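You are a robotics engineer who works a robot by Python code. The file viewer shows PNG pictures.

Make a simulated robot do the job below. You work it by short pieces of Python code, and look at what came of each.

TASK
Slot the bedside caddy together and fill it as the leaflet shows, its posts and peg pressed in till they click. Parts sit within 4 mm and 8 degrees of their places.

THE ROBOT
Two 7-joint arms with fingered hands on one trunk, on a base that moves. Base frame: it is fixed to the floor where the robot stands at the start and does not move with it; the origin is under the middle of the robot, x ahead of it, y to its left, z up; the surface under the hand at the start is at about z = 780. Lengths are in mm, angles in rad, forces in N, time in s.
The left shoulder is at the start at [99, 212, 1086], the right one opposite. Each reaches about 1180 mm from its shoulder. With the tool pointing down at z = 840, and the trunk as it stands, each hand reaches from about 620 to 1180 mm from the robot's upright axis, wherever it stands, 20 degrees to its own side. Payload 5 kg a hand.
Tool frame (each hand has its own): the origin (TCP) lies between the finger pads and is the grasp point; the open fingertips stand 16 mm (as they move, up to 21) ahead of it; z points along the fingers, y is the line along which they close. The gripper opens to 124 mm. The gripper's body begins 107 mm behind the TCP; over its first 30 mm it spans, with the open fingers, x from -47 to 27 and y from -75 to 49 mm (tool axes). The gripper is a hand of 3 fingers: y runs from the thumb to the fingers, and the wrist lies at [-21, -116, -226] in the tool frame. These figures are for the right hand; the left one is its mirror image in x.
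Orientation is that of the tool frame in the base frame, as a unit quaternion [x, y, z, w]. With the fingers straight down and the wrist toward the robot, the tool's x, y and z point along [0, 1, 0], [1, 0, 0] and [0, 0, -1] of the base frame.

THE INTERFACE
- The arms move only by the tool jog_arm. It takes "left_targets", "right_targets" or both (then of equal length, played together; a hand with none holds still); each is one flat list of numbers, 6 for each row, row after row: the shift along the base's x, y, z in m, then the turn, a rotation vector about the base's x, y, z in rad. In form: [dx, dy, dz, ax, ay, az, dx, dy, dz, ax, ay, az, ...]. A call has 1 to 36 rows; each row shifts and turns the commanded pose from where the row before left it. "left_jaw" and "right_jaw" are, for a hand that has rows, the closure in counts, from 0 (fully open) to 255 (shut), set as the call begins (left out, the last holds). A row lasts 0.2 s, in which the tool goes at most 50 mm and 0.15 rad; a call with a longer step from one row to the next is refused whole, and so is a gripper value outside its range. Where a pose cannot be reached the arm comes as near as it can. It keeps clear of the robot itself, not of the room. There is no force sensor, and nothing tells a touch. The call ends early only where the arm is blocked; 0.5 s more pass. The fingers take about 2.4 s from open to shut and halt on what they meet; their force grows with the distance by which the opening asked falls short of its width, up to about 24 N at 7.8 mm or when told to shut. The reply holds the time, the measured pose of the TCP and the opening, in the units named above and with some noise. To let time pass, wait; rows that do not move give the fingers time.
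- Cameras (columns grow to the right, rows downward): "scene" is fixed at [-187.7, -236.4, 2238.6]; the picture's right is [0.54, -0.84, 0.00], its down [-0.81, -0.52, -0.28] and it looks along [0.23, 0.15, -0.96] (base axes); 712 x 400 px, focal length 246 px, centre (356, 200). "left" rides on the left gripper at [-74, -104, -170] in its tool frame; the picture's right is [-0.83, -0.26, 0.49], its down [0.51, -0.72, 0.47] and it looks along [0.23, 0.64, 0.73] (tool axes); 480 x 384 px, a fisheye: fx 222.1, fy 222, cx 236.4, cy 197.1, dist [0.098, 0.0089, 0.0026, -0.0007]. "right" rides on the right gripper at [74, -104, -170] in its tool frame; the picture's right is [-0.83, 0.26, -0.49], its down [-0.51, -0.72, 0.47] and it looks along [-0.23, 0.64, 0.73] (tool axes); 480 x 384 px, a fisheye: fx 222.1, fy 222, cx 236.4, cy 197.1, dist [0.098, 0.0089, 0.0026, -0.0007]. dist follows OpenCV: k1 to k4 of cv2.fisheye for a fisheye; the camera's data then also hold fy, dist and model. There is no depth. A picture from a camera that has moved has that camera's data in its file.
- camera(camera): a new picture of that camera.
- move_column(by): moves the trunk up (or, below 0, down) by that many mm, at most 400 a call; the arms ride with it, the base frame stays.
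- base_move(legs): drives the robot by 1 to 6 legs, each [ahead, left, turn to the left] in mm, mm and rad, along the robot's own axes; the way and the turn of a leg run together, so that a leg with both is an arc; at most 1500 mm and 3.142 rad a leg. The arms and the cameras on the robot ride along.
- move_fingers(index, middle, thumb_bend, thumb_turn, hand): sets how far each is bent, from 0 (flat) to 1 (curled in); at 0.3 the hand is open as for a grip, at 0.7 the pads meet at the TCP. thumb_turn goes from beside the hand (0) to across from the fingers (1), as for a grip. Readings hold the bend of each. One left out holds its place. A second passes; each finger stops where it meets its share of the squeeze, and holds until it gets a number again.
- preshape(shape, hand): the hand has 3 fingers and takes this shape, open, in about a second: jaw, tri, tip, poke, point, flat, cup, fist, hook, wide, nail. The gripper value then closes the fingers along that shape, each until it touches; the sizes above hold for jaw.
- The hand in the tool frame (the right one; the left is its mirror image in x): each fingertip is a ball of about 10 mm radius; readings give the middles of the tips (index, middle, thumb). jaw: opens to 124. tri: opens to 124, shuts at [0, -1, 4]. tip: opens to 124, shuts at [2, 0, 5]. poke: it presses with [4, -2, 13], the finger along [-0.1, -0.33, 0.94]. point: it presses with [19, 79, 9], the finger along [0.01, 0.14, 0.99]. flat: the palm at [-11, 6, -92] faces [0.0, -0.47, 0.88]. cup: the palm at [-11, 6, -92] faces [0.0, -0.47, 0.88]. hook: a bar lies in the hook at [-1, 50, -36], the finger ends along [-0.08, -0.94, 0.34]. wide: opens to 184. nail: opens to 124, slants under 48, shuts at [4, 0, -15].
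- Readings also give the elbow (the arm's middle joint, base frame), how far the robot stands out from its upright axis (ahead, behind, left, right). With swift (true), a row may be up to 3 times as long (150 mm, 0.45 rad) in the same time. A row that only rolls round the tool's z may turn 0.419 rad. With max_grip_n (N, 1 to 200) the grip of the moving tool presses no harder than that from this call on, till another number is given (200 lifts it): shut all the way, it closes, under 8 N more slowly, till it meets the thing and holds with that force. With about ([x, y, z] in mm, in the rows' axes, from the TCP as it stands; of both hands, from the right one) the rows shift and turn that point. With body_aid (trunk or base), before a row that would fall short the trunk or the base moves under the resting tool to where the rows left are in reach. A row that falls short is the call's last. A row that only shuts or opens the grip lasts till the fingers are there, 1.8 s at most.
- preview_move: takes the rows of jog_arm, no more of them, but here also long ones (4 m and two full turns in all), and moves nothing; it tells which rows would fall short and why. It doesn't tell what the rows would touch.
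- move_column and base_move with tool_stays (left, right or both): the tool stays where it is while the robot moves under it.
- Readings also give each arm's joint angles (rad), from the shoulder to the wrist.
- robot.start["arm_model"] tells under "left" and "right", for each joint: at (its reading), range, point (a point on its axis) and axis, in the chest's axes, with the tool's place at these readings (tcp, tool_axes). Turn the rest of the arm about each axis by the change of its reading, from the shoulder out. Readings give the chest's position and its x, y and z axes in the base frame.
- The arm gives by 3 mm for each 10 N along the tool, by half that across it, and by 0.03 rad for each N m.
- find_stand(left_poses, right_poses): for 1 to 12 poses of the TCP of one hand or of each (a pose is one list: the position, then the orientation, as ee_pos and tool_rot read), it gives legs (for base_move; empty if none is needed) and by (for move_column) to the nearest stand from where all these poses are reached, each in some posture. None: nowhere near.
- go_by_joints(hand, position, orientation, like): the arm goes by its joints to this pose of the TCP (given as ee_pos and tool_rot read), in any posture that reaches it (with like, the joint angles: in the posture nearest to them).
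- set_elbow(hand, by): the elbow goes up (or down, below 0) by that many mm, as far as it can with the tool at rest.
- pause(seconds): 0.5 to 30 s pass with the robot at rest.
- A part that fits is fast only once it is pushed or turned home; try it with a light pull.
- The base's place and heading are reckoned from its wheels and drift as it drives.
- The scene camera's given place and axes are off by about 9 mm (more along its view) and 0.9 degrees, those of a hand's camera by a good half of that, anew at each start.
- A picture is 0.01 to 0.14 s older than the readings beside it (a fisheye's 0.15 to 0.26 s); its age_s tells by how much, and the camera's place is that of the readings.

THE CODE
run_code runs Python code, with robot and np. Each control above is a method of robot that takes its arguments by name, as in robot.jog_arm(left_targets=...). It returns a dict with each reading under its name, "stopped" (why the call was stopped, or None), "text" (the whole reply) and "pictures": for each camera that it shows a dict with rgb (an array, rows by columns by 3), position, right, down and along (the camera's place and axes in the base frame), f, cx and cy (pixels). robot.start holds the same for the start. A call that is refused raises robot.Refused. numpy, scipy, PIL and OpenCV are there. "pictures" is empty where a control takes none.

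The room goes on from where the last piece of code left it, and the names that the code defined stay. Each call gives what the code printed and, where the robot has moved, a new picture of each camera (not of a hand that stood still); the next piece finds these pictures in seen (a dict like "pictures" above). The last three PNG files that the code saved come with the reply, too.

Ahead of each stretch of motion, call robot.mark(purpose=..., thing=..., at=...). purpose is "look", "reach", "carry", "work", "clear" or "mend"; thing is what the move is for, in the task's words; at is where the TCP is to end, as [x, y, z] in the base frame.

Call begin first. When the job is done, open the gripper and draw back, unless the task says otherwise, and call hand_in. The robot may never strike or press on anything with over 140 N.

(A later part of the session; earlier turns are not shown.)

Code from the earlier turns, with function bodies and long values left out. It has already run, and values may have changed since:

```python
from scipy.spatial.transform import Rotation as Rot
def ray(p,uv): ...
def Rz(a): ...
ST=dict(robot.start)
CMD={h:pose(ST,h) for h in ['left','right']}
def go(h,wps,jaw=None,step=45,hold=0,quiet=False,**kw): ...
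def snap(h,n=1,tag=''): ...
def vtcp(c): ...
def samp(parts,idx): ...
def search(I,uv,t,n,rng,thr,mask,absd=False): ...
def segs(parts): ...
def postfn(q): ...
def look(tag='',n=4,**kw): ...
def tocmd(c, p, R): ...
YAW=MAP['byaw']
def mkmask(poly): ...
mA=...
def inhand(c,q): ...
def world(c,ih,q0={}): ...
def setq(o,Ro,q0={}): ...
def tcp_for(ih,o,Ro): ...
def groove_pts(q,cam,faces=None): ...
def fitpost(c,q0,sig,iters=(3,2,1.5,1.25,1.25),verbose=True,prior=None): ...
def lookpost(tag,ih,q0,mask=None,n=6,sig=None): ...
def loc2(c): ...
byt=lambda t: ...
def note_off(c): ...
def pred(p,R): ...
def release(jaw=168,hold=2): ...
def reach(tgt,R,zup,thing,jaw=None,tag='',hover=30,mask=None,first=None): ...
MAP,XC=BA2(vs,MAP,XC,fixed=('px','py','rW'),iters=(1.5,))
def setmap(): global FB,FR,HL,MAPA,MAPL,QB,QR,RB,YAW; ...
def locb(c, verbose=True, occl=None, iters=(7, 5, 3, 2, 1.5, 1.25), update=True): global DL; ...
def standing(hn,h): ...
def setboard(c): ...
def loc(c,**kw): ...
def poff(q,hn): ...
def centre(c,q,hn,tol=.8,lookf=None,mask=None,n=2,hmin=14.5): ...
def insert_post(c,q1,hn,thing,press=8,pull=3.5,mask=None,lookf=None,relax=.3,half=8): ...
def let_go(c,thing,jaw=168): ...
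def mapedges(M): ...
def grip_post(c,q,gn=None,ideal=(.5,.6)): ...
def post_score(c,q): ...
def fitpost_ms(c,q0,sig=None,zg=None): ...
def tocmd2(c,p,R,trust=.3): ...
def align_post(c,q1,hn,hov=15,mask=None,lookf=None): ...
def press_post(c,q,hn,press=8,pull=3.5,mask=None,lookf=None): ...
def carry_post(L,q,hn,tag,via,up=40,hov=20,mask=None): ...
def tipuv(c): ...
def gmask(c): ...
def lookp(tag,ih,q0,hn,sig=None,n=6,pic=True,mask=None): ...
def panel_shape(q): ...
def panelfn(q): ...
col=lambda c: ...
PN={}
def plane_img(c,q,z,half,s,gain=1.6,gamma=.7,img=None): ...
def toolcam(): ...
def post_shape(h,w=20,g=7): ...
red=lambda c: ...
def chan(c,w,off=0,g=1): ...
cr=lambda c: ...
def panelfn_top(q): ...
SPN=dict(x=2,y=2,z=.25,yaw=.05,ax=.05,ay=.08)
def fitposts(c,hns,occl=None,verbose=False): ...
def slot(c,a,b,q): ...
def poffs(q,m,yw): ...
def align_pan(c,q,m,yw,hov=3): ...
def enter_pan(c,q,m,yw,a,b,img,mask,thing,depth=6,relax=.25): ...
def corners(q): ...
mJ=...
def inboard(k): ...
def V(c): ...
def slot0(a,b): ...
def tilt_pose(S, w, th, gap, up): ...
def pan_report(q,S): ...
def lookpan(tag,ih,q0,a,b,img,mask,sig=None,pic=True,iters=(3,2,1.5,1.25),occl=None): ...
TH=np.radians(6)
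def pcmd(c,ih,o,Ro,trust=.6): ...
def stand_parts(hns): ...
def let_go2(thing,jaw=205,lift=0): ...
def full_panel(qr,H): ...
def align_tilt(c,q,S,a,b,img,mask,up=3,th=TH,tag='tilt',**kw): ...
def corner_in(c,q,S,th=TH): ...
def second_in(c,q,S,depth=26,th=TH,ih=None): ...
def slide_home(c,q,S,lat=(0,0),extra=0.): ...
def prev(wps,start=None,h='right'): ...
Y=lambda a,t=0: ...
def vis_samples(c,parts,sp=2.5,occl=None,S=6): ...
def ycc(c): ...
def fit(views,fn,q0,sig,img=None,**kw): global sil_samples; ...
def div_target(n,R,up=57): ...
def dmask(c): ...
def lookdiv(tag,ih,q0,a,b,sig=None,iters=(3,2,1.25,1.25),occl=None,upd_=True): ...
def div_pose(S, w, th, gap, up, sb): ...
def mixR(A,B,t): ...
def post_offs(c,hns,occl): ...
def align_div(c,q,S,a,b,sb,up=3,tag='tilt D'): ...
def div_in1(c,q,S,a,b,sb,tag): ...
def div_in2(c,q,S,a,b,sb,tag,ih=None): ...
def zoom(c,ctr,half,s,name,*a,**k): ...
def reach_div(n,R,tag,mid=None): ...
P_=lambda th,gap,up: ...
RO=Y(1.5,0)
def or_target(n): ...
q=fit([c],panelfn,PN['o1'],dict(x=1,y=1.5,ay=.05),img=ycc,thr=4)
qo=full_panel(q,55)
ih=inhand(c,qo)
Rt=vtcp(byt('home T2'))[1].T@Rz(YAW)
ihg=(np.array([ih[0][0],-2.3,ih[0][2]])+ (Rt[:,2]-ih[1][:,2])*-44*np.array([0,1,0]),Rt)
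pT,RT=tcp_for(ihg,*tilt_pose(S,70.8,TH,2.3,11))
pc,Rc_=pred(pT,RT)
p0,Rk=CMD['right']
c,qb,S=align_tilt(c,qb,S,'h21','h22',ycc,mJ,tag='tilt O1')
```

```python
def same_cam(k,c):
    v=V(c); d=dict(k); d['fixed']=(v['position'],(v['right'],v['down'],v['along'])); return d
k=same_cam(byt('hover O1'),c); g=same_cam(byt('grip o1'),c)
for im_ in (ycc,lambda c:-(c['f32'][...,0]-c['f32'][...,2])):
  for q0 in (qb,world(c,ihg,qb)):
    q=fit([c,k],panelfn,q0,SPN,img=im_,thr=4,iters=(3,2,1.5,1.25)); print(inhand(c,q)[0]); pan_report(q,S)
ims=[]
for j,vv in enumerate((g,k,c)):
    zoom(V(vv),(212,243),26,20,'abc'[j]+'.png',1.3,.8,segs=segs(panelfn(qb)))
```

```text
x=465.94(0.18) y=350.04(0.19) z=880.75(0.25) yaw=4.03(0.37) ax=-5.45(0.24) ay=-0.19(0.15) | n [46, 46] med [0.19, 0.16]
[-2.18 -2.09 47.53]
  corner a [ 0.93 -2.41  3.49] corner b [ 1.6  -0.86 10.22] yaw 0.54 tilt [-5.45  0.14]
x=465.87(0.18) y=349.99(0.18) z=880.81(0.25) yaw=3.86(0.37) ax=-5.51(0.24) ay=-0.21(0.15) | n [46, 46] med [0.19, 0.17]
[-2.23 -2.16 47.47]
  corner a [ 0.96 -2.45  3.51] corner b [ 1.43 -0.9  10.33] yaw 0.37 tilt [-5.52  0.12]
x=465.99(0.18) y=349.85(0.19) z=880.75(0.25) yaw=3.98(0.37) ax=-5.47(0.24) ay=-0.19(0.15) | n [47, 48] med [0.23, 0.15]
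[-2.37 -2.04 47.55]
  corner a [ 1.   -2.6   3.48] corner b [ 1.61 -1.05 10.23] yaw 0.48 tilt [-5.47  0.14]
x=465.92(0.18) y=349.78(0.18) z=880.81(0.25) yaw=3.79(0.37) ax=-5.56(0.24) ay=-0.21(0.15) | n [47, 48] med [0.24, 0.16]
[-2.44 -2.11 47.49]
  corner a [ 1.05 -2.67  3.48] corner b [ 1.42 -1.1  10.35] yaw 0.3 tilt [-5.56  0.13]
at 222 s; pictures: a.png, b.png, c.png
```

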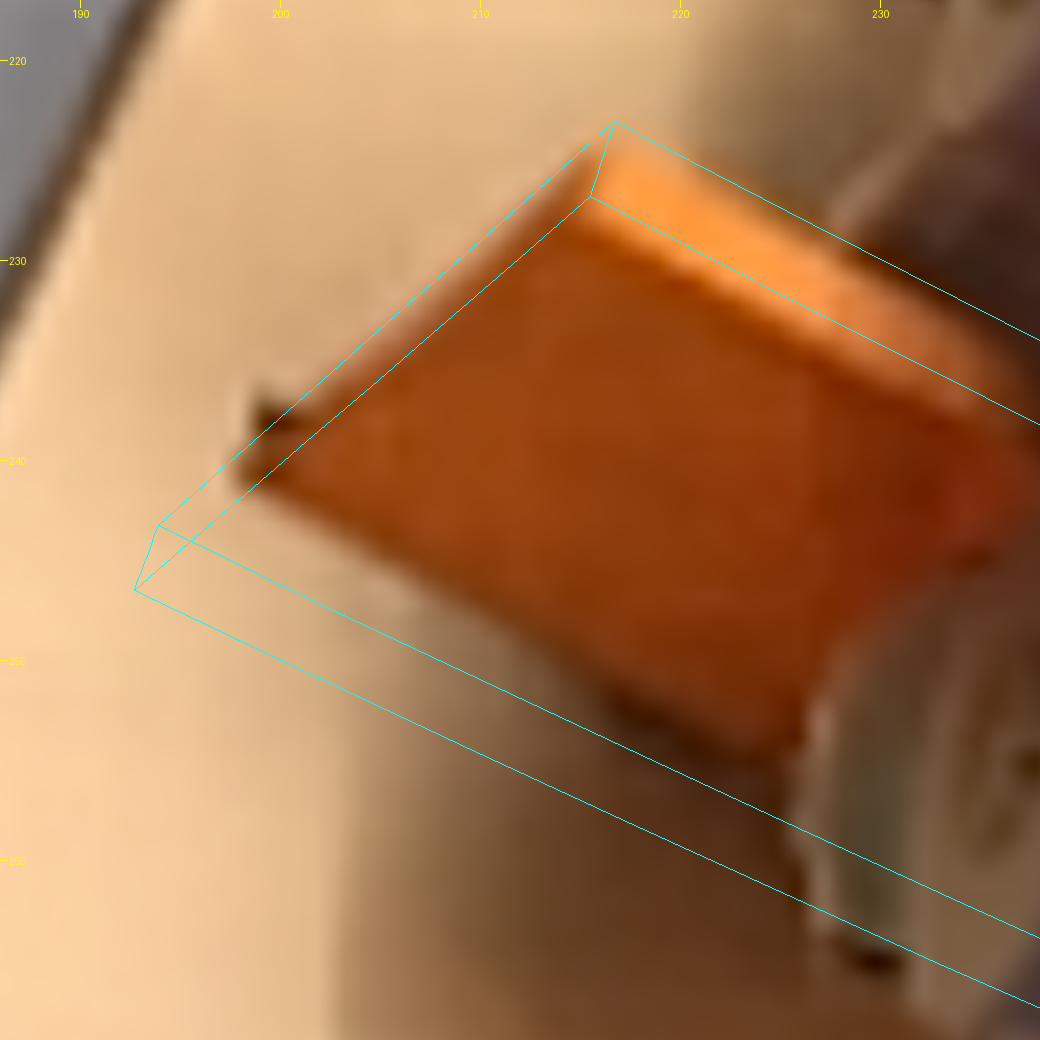

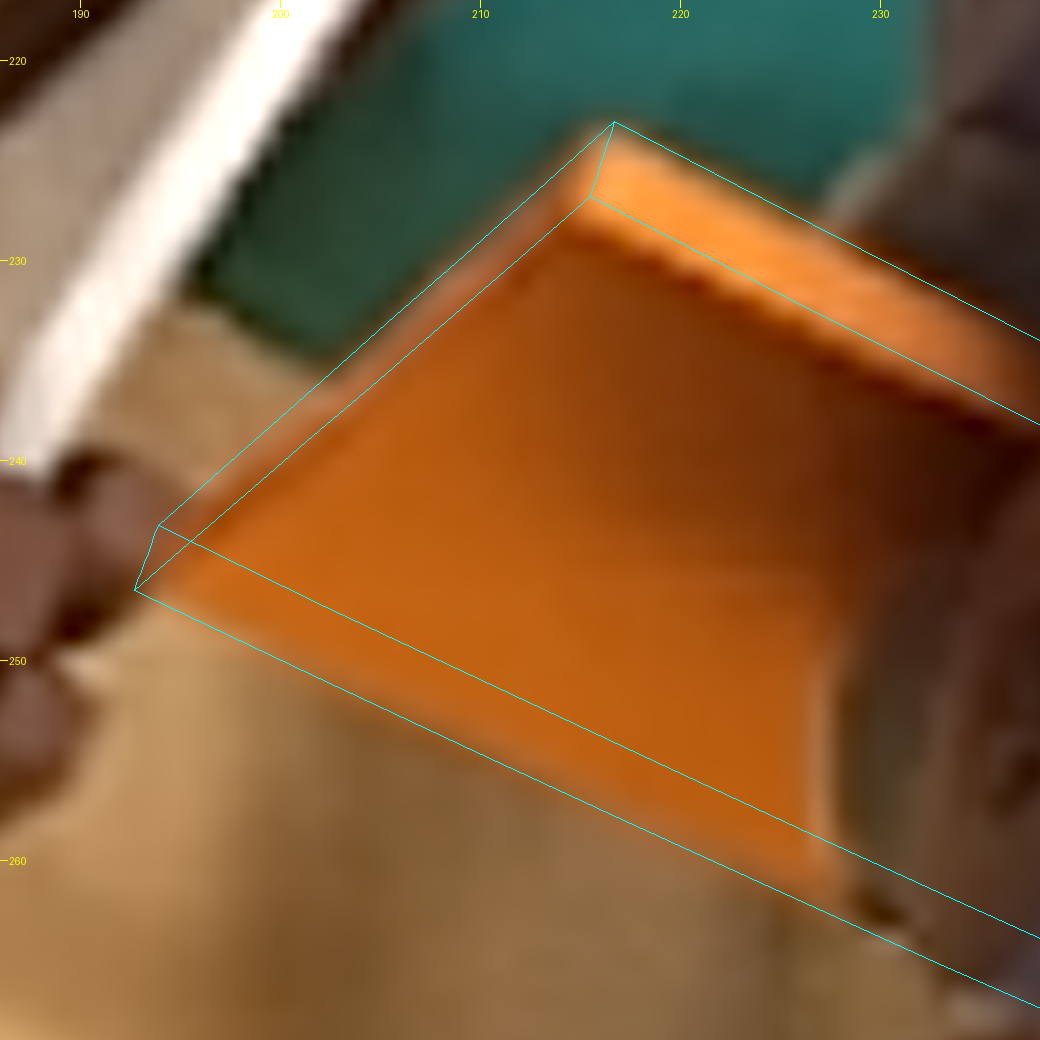

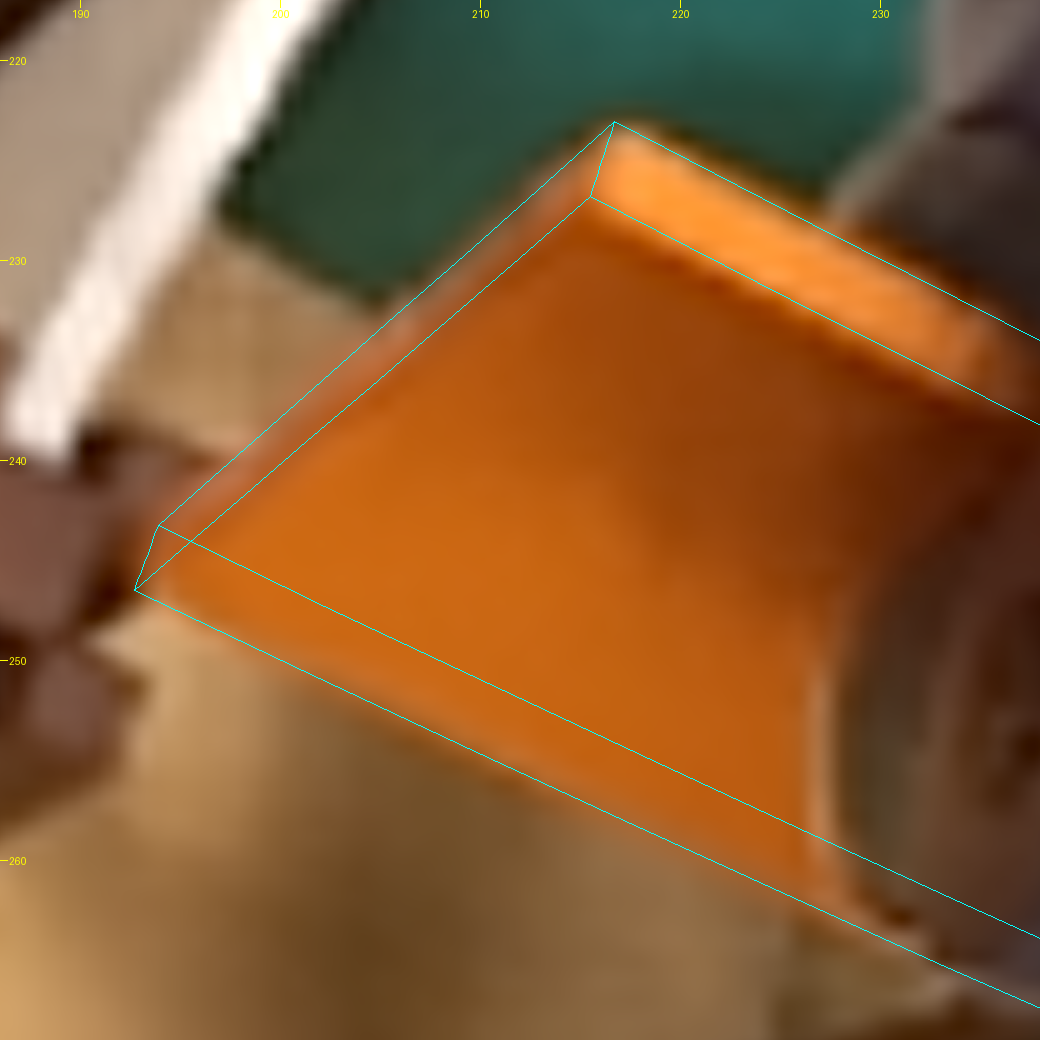

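```python
qb=fit([c,k],panelfn,qb,SPN,img=ycc,thr=4,iters=(3,2,1.5,1.25))
robot.mark(purpose='work',thing='front panel',at=list(map(float,vtcp(c)[0]-[0,0,66])))
ih=corner_in(c,qb,S)
c=snap('right',6,'corner O1'); c['cmd']=CMD['right']; c['mask']=mJ; locb(c,iters=(4,3,2,1.5,1.25))
qb=world(c,ih,qb); S=slot0('h21','h22'); pan_report(qb,S)
q=fit([c],panelfn,qb,SPN,img=ycc,thr=4,iters=(2,1.5,1.25),occl=stand_parts(['h21','h22'])); pan_report(q,S)
zoom(V(c),(220,252),42,13,'a.png',1.4,.7,segs=segs(panelfn(qb)))
```

```text
x=465.94(0.18) y=350.04(0.19) z=880.75(0.25) yaw=4.03(0.37) ax=-5.45(0.24) ay=-0.19(0.15) | n [46, 46] med [0.19, 0.16]
loc board 121/130 rest 209/257 TCP [465.48 358.03 921.24] rot [-5.53 -1.48  0.81] | -cmd [ 0.34 -1.33  1.14] | board moved [-0.05  0.11] -0.03 sd [0.1  0.09]
  corner a [ 0.2  -1.25 -3.46] corner b [-0.08  0.36  3.9 ] yaw -0.23 tilt [-5.96  0.08]
x=464.51(0.23) y=350.35(0.51) z=874.11(0.25) yaw=2.44(0.66) ax=-6.72(0.61) ay=-0.01(0.19) | n [34] med [0.09]
  corner a [ 0.46 -2.2  -3.92] corner b [-0.78 -0.48  4.36] yaw -1.02 tilt [-6.7  0.4]
at 224 s; pictures: scene, right, a.png
```

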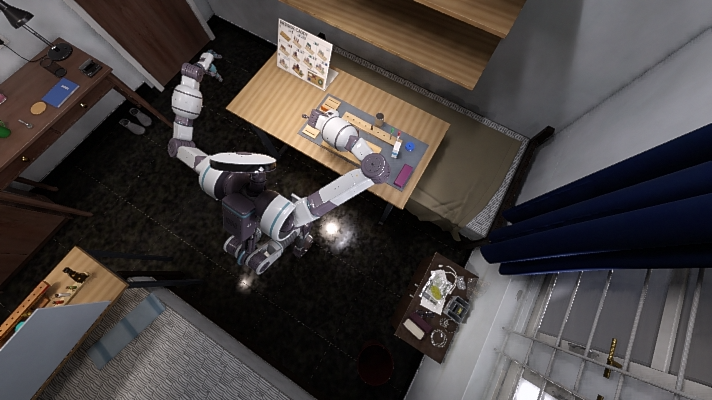

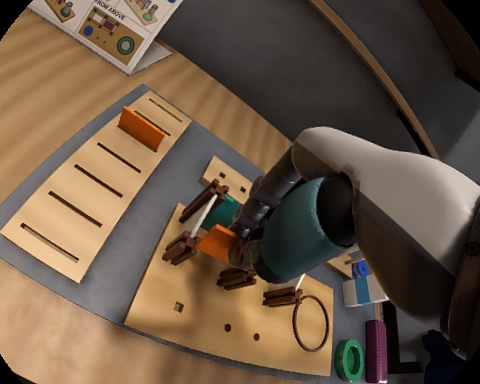

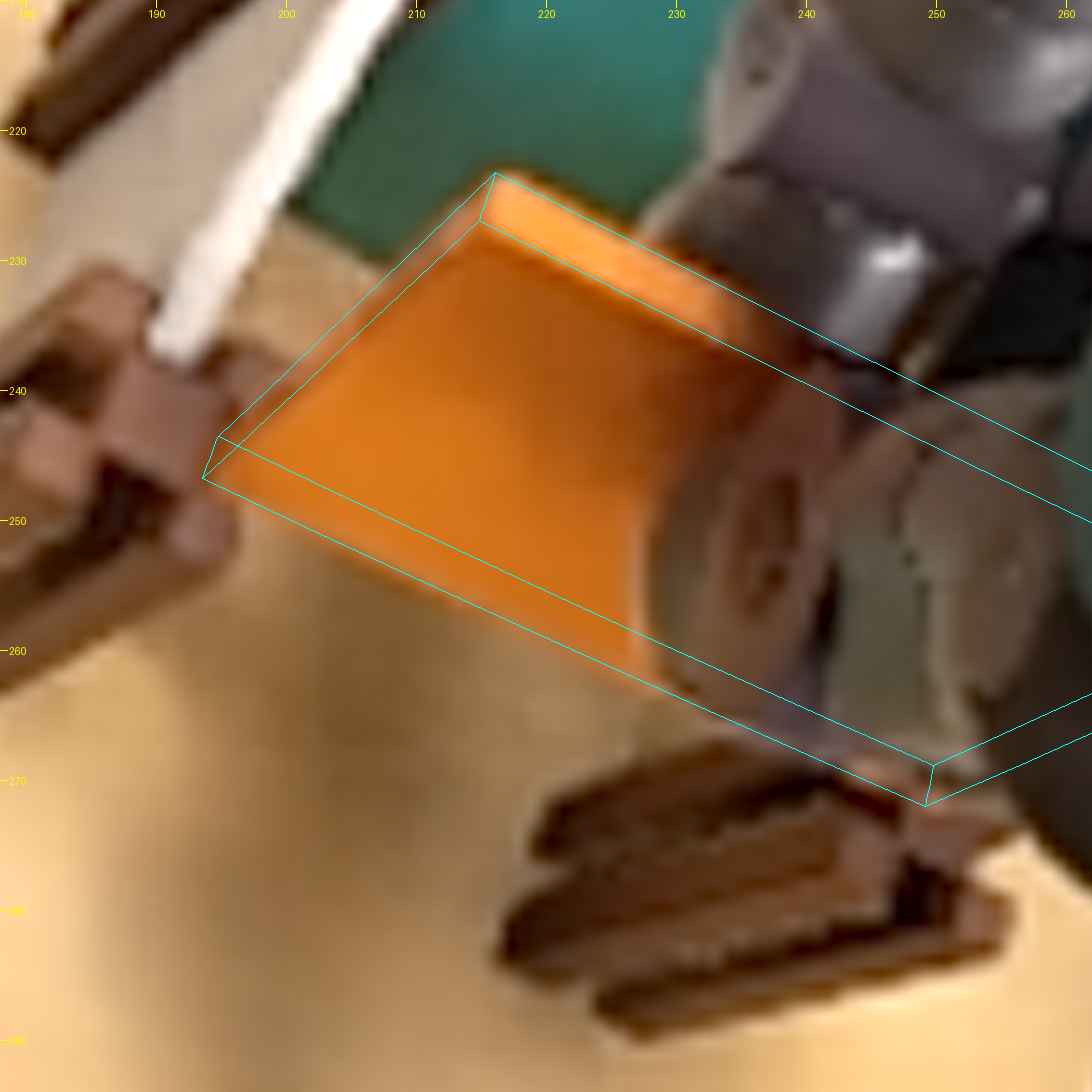

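```python
second_in(c,qb,S,depth=24,ih=ih)
c=snap('right',6,'in O1'); c['cmd']=CMD['right']; c['mask']=mJ; locb(c,iters=(4,3,2,1.5,1.25))
qb=world(c,ih,qb); S=slot0('h21','h22'); pan_report(qb,S); print(ST['right_fingertips'])
zoom(V(c),(235,235),60,9,'a.png',1.4,.7,segs=segs(panelfn(qb)))
```

```text
loc board 121/134 rest 196/236 TCP [465.11 353.78 898.43] rot [-0.14 -1.51  0.83] | -cmd [-0.39 -0.66  1.67] | board moved [-0.12 -0.07] -0.02 sd [0.09 0.09]
  corner a [ -0.13  -0.76 -23.39] corner b [ -0.3    0.47 -22.66] yaw -0.14 tilt [-0.58 -0.25]
[[9.3, 6.6, 4.7], [-15.2, 8.6, 5.2], [-0.1, -11.1, 3.0]]
at 226 s; pictures: scene, right, a.png
```

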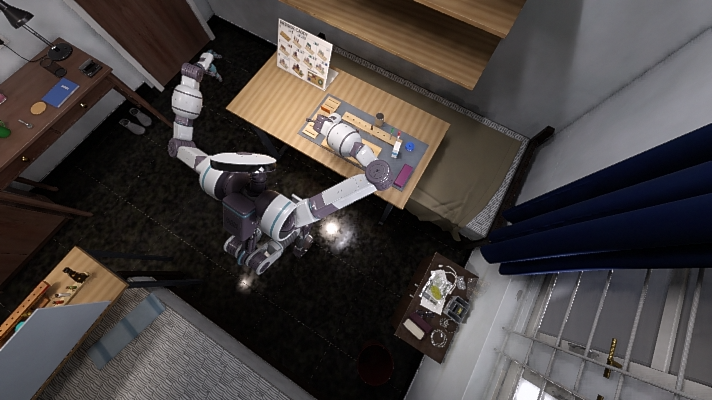

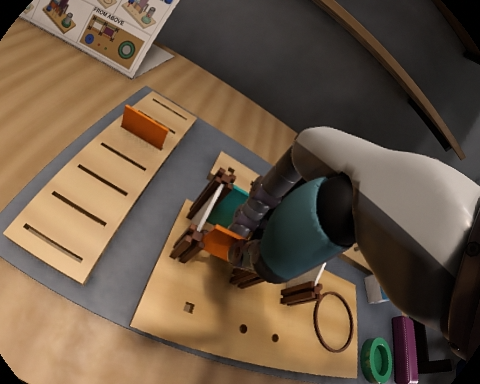

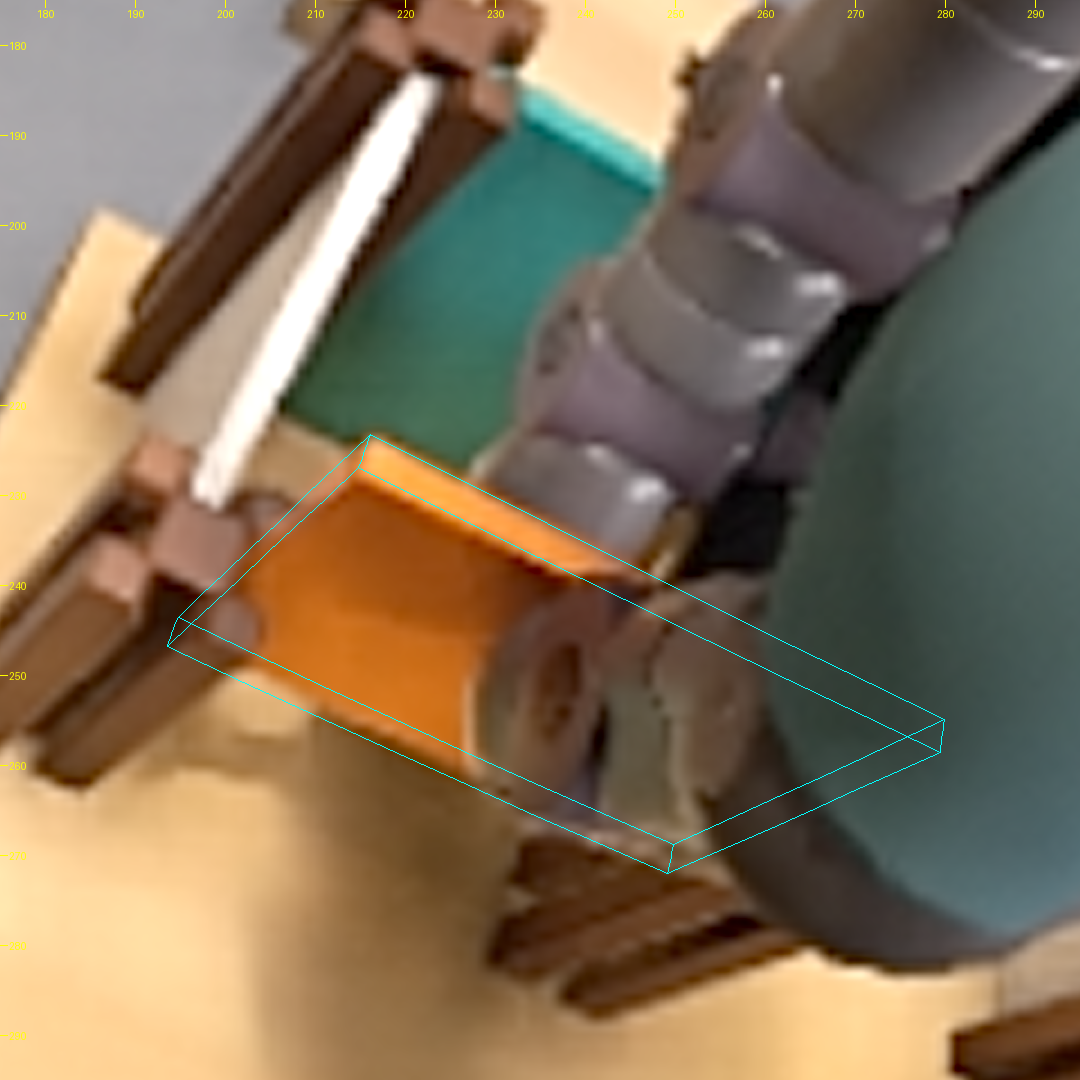

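```python
v=V(c); p,R=vtcp(c); cam=R.T@(v['position']-p)
for nm,uv in (('DIP',(237.5,211.5)),('PIP',(255,185))):
    d=R.T@ray(v,np.array(uv,float))
    for x in (16,18,20,22): print(nm,x,cam+d*(x-cam[0])/d[0])
print('back face in tool',R.T@(slot0('h11','h12')['m']-Rz(YAW)@[2,0,5.4]-p))
```

```text
DIP 16 [16.   28.58  0.44]
DIP 18 [18.   24.12 -5.34]
DIP 20 [ 20.    19.67 -11.12]
DIP 22 [ 22.    15.21 -16.91]
PIP 16 [ 16.    49.37 -23.28]
PIP 18 [ 18.    44.2  -28.25]
PIP 20 [ 20.    39.03 -33.22]
PIP 22 [ 22.    33.86 -38.19]
back face in tool [ 0.41 55.3   1.49]
at 226 s; pictures: none, as the robot has not moved
```

```python
def front_home(c,q,lean=9,extra=0.,lat=(0,0)):
    p0,Rk=CMD['right']; d=q['z']-MAP['bz']+extra; piv=np.array([-3,-2,4.]); ax=Rz(YAW)@[0,1,0]
    def W(f,dz):
        Q=Rot.from_rotvec(-ax*np.radians(lean*f)).as_matrix()@Rk; return p0+Rk@piv-Q@piv+np.r_[lat,0]-[0,0,dz],Q
    go('right',[(*W(.3,d*.4),7),(*W(1,d-6),7),(*W(1,d),3)],hold=1,quiet=True,max_grip_n=7)
front_home(c,qb,extra=.3,lat=(.2,.1))
c=snap('right',6,'home O1'); c['cmd']=CMD['right']; c['mask']=mJ; locb(c,iters=(4,3,2,1.5,1.25))
S=slot0('h21','h22'); qh=dict(qb,x=S['m'][0],y=S['m'][1],z=MAP['bz'],yaw=S['yaw'],ax=0,ay=0); print(ST['right_fingertips'])
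zoom(V(c),(235,235),60,9,'a.png',1.4,.7,segs=segs(panelfn(qh)))
```

```text
loc board 109/114 rest 150/159 TCP [466.12 354.36 860.82] rot [  0.82 -10.27   0.98] | -cmd [ 1.08 -0.15  1.46] | board moved [0.38 0.17] 0.01 sd [0.1  0.08]
[[8.6, 8.4, 4.7], [-15.1, 10.6, 4.6], [0.8, -11.6, 2.8]]
at 228 s; pictures: scene, right, a.png
```

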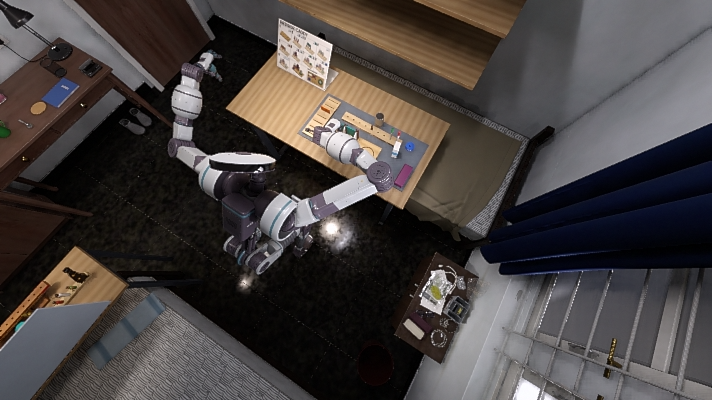

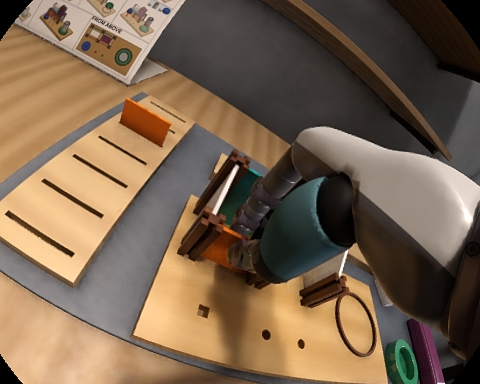

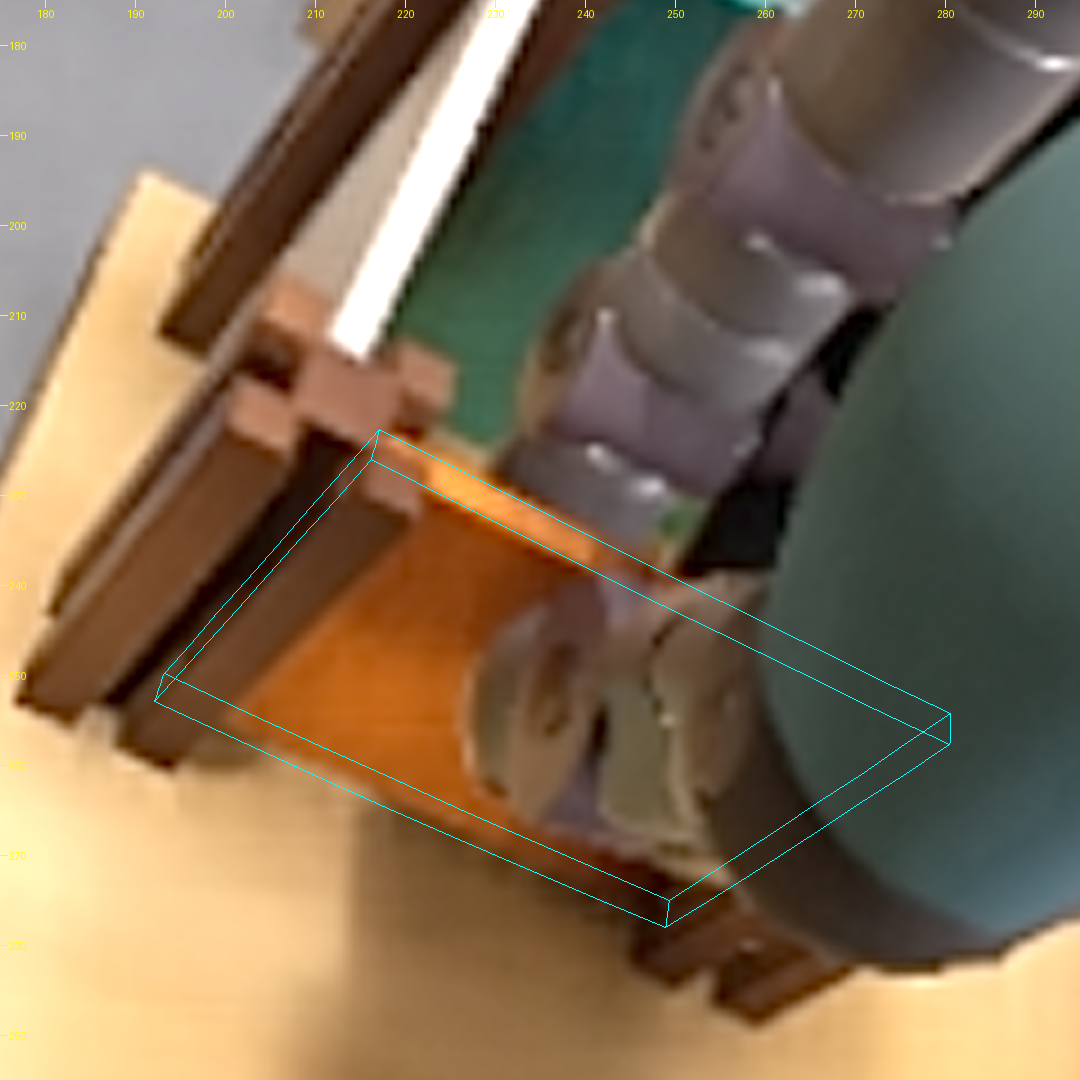

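```python
let_go2('front panel',228); print(ST['right_opening'])
p0,Rk=CMD['right']
go('right',[(p0+[0,0,10],None,5),(p0+[-2,0,30],None,12)],quiet=True)
tgt=or_target('o2'); robot.mark(purpose='reach',thing='front panel',at=list(map(float,tgt)))
pc,Rc_=pred(tgt,RO); print(tgt,pc)
go('right',[(p0+[-2,2,72],None,30),(pc+[-10,-14,86],Rc_),(pc+[0,0,30],Rc_,25),(pc,Rc_,12)],jaw=205,hold=2,quiet=True,max_grip_n=14)
c=snap('right',6,'at o2'); c['cmd']=CMD['right']; c['mask']=mA; loc(c)
q=fit([c],panelfn,PN['o2'],dict(x=1,y=1.5,ay=.05),img=ycc,thr=4); print('off',vtcp(c)[0]-tgt)
zoom(V(c),(235,250),50,10,'a.png',1.2,.8,segs=segs(panelfn(q)))
```

```text
12.6
[592.29 527.55 843.8 ] [590.25 528.53 843.58]
loc board 22/31 rest 138/158 TCP [592.45 527.99 841.42] rot [-0.15  0.15  1.52] | -cmd [ 2.19 -0.54 -2.16] | board moved [ 3.3  -1.33] 0.79 sd [0.13 0.24]
x=592.13(0.16) y=524.76(0.10) ay=0.75(0.25) | n [56] med [0.16]
off [ 0.16  0.44 -2.38]
at 234 s; pictures: scene, right, a.png
```

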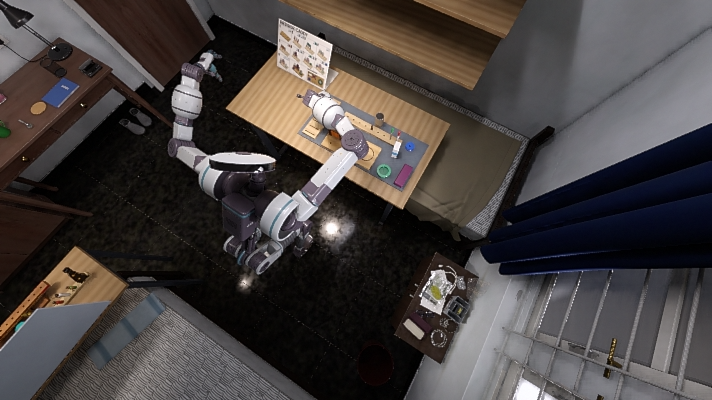

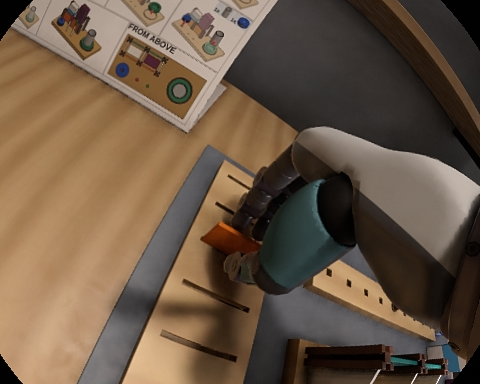

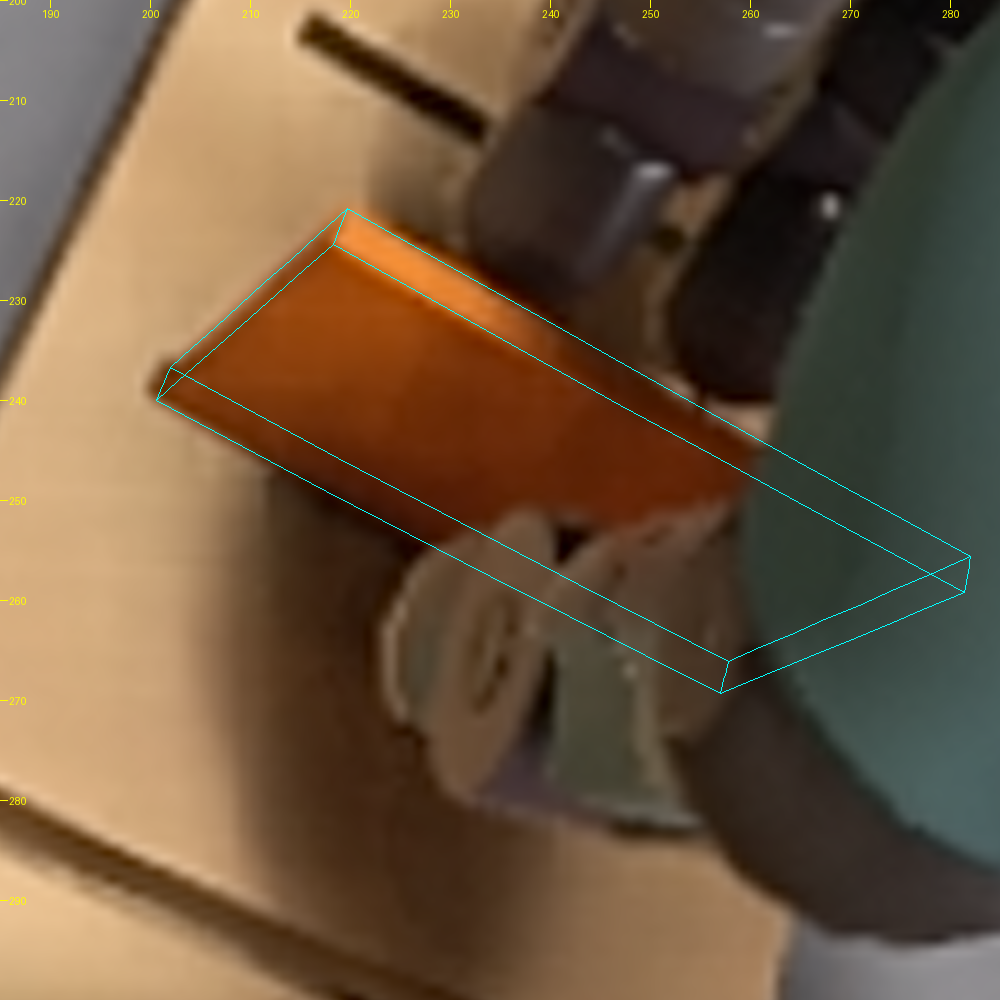

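```python
PN['o2']=q; qo=full_panel(q,55); ihg=ih
go('right',[(CMD['right'][0]+[.8,0,1.8],None)],jaw=255,max_grip_n=14,quiet=True)
go('right',[],jaw=255,hold=1,quiet=True); print(ST['right_opening'],ST['right_fingertips'])
c=snap('right',6,'grip o2'); c['cmd']=CMD['right']; c['mask']=mJ; loc(c)
ih=inhand(c,qo); print(ih); ihg=(np.array([ih[0][0],-2.1,ih[0][2]]),ihg[1])
S=slot0('h22','h23'); pT,RT=tcp_for(ihg,*tilt_pose(S,70.8,TH,2.3,11)); pc,Rc_=pred(pT,RT); print(pT,pc)
robot.mark(purpose='carry',thing='front panel',at=list(map(float,pT-[0,0,73])))
p0,Rk=CMD['right']
go('right',[(p0+[0,0,18],None,9),(p0+[-2,-3,60],None,25),(np.r_[p0[:2]+(pc-p0)[:2]*[.3,.22],968],mixR(Rk,Rc_,.3),40),(np.r_[p0[:2]+(pc-p0)[:2]*[.92,.75],966],Rc_,40),(pc+[0,0,8],Rc_,30),(pc,Rc_,4)],hold=2,quiet=True)
c,qb,S=lookpan('hover O2',ihg,qo,'h22','h23',ycc,mJ,iters=(5,4,3,2,1.5,1.25))
```

```text
2.9 [[7.4, 9.0, 4.4], [-16.1, 8.7, 5.8], [0.0, -11.9, 2.8]]
loc board 22/28 rest 146/163 TCP [592.35 527.92 844.67] rot [-0.11 -0.01  1.54] | -cmd [ 1.3  -0.61 -0.72] | board moved [ 3.27 -0.79] 0.73 sd [0.13 0.21]
(array([-3.06, -0.49, 48.87]), array([[-0.  ,  1.  , -0.  ],
       [ 1.  ,  0.  ,  0.01],
       [ 0.01, -0.  , -1.  ]]))
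[470.59 276.3  936.97] [470.79 276.01 936.86]
loc board 108/127 rest 225/262 TCP [470.55 274.41 937.44] rot [-5.69 -1.4   1.24] | -cmd [-0.24 -1.6   0.58] | board moved [-0.13 -0.21] 0.02 sd [0.09 0.08]
x=470.94(0.18) y=265.93(0.20) z=889.11(0.25) yaw=-0.07(0.35) ax=-6.10(0.27) ay=-0.81(0.16) | n [53] med [0.09]
  in hand [-3.65 -0.93 48.93] [[8.0, 8.4, 4.4], [-14.7, 9.2, 5.1], [1.0, -11.0, 3.2]]
  corner a [ 3.23 -4.83 11.46] corner b [-1.16 -2.92 18.98] yaw -3.54 tilt [-6.14 -0.44]
at 239 s; pictures: scene, right, a.png
```

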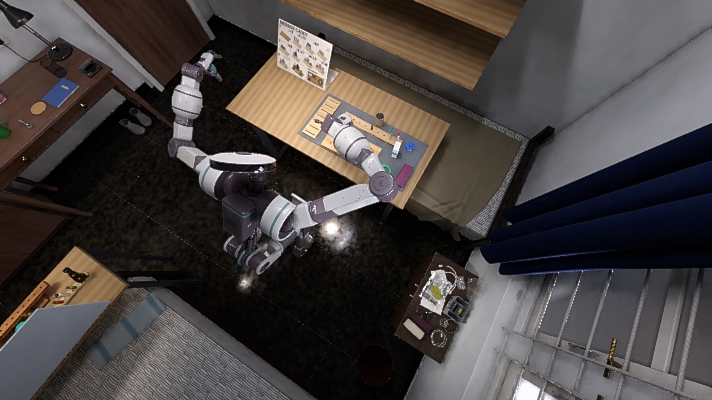

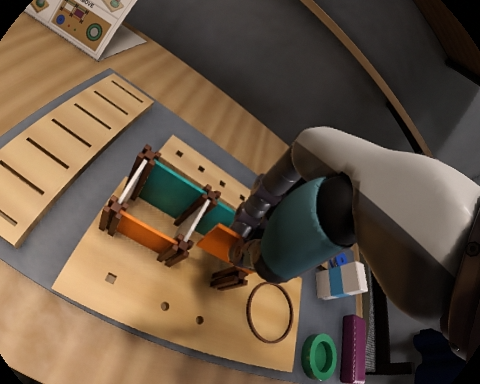

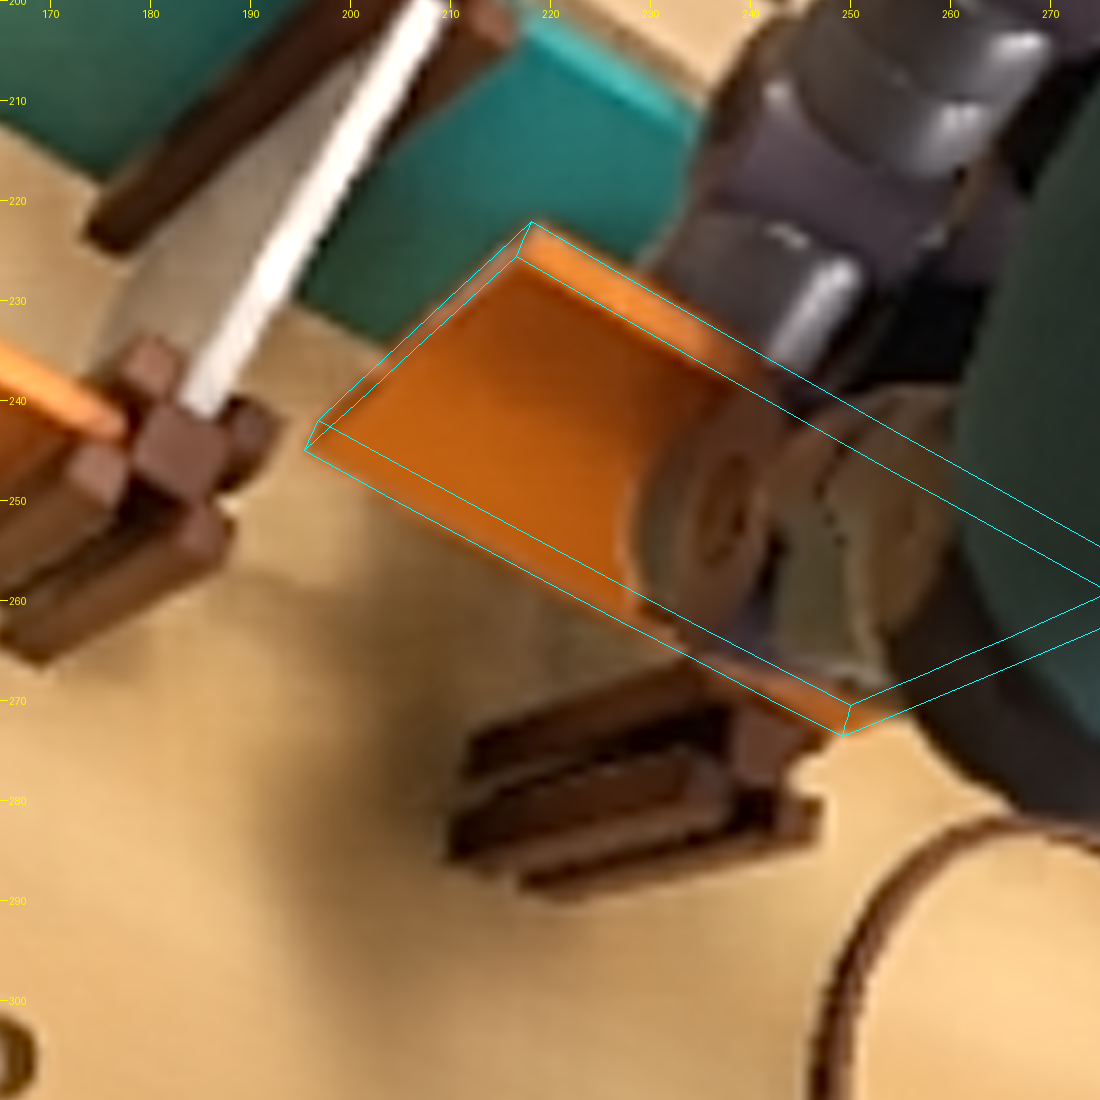

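```python
c,qb,S=align_tilt(c,qb,S,'h22','h23',ycc,mJ,tag='tilt O2')
k=same_cam(byt('hover O2'),c); qb=fit([c,k],panelfn,qb,SPN,img=ycc,thr=4,iters=(3,2,1.5,1.25)); print(inhand(c,qb)[0]); pan_report(qb,S)
zoom(V(c),(220,255),50,11,'a.png',1.4,.7,segs=segs(panelfn(qb))+segs(stand_parts(['h22','h23'])))
```

```text
loc board 109/123 rest 207/252 TCP [467.96 277.57 928.63] rot [-5.62 -0.9   4.69] | -cmd [-1.88 -0.08 -0.07] | board moved [-0.14  0.04] -0.08 sd [0.1  0.09]
x=468.31(0.18) y=268.36(0.24) z=880.31(0.25) yaw=2.82(0.36) ax=-6.67(0.33) ay=-0.52(0.16) | n [53] med [0.1]
  in hand [-4.4  -0.97 48.99] [[8.0, 8.4, 4.4], [-14.7, 9.2, 5.1], [1.0, -11.0, 3.2]]
  corner a [-1.   -2.26  2.3 ] corner b [-1.7  -0.4  10.54] yaw -0.56 tilt [-6.69 -0.12]
x=468.25(0.16) y=268.82(0.17) z=880.34(0.25) yaw=3.06(0.28) ax=-6.23(0.22) ay=-0.54(0.12) | n [53, 53] med [0.12, 0.16]
[-3.94 -0.99 48.91]
  corner a [-1.17 -1.76  2.6 ] corner b [-1.59  0.04 10.3 ] yaw -0.33 tilt [-6.25 -0.17]
at 240 s; pictures: scene, right, a.png
```

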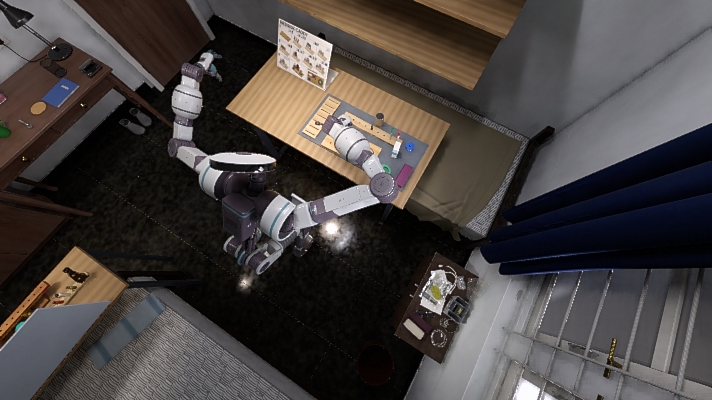

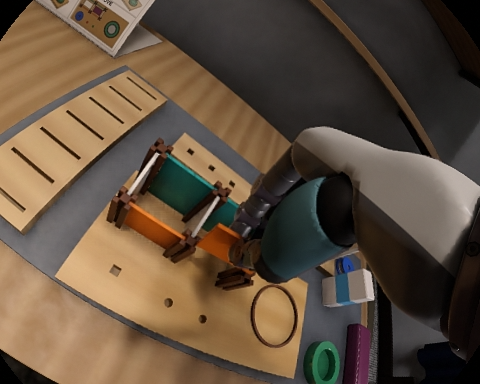

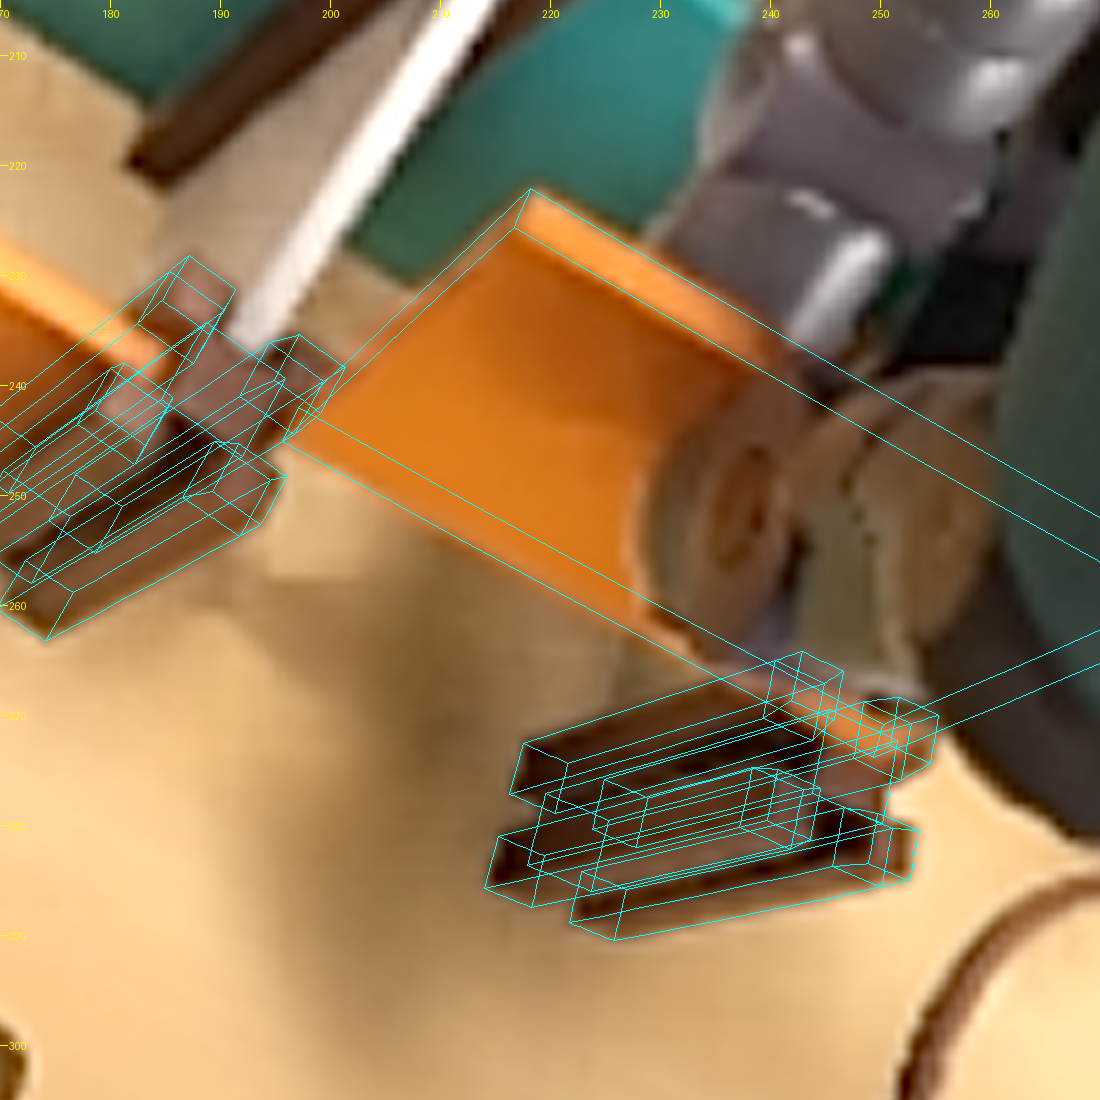

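```python
def slotF():
    S=slot0('h22','h23'); d=Rz(S['yaw'])@[-.6,0,0]
    for k_ in 'abm': S[k_]=S[k_]+d
    return S
S=slotF()
robot.mark(purpose='work',thing='front panel',at=list(map(float,vtcp(c)[0]-[0,0,66])))
ih=corner_in(c,qb,S)
c=snap('right',6,'corner O2'); c['cmd']=CMD['right']; c['mask']=mJ; locb(c,iters=(4,3,2,1.5,1.25))
qb=world(c,ih,qb); S=slotF(); pan_report(qb,S)
q=fit([c],panelfn,qb,SPN,img=ycc,thr=4,iters=(2,1.5,1.25),occl=stand_parts(['h22','h23'])); pan_report(q,S)
zoom(V(c),(220,252),42,13,'a.png',1.4,.7,segs=segs(panelfn(qb)))
```

```text
loc board 109/128 rest 205/248 TCP [470.15 278.84 922.47] rot [-5.21 -0.64  4.66] | -cmd [-0.2  -0.56  0.13] | board moved [-0.04 -0.  ] 0.03 sd [0.09 0.09]
  corner a [ 1.56 -0.25 -3.37] corner b [1.09 1.5  3.82] yaw -0.38 tilt [-5.83  0.09]
x=470.17(0.22) y=268.86(0.45) z=874.14(0.25) yaw=2.34(0.58) ax=-7.54(0.60) ay=-0.12(0.17) | n [43] med [0.14]
  corner a [ 1.85 -1.95 -4.39] corner b [0.54 0.05 4.89] yaw -1.09 tilt [-7.53  0.33]
at 242 s; pictures: scene, right, a.png
```

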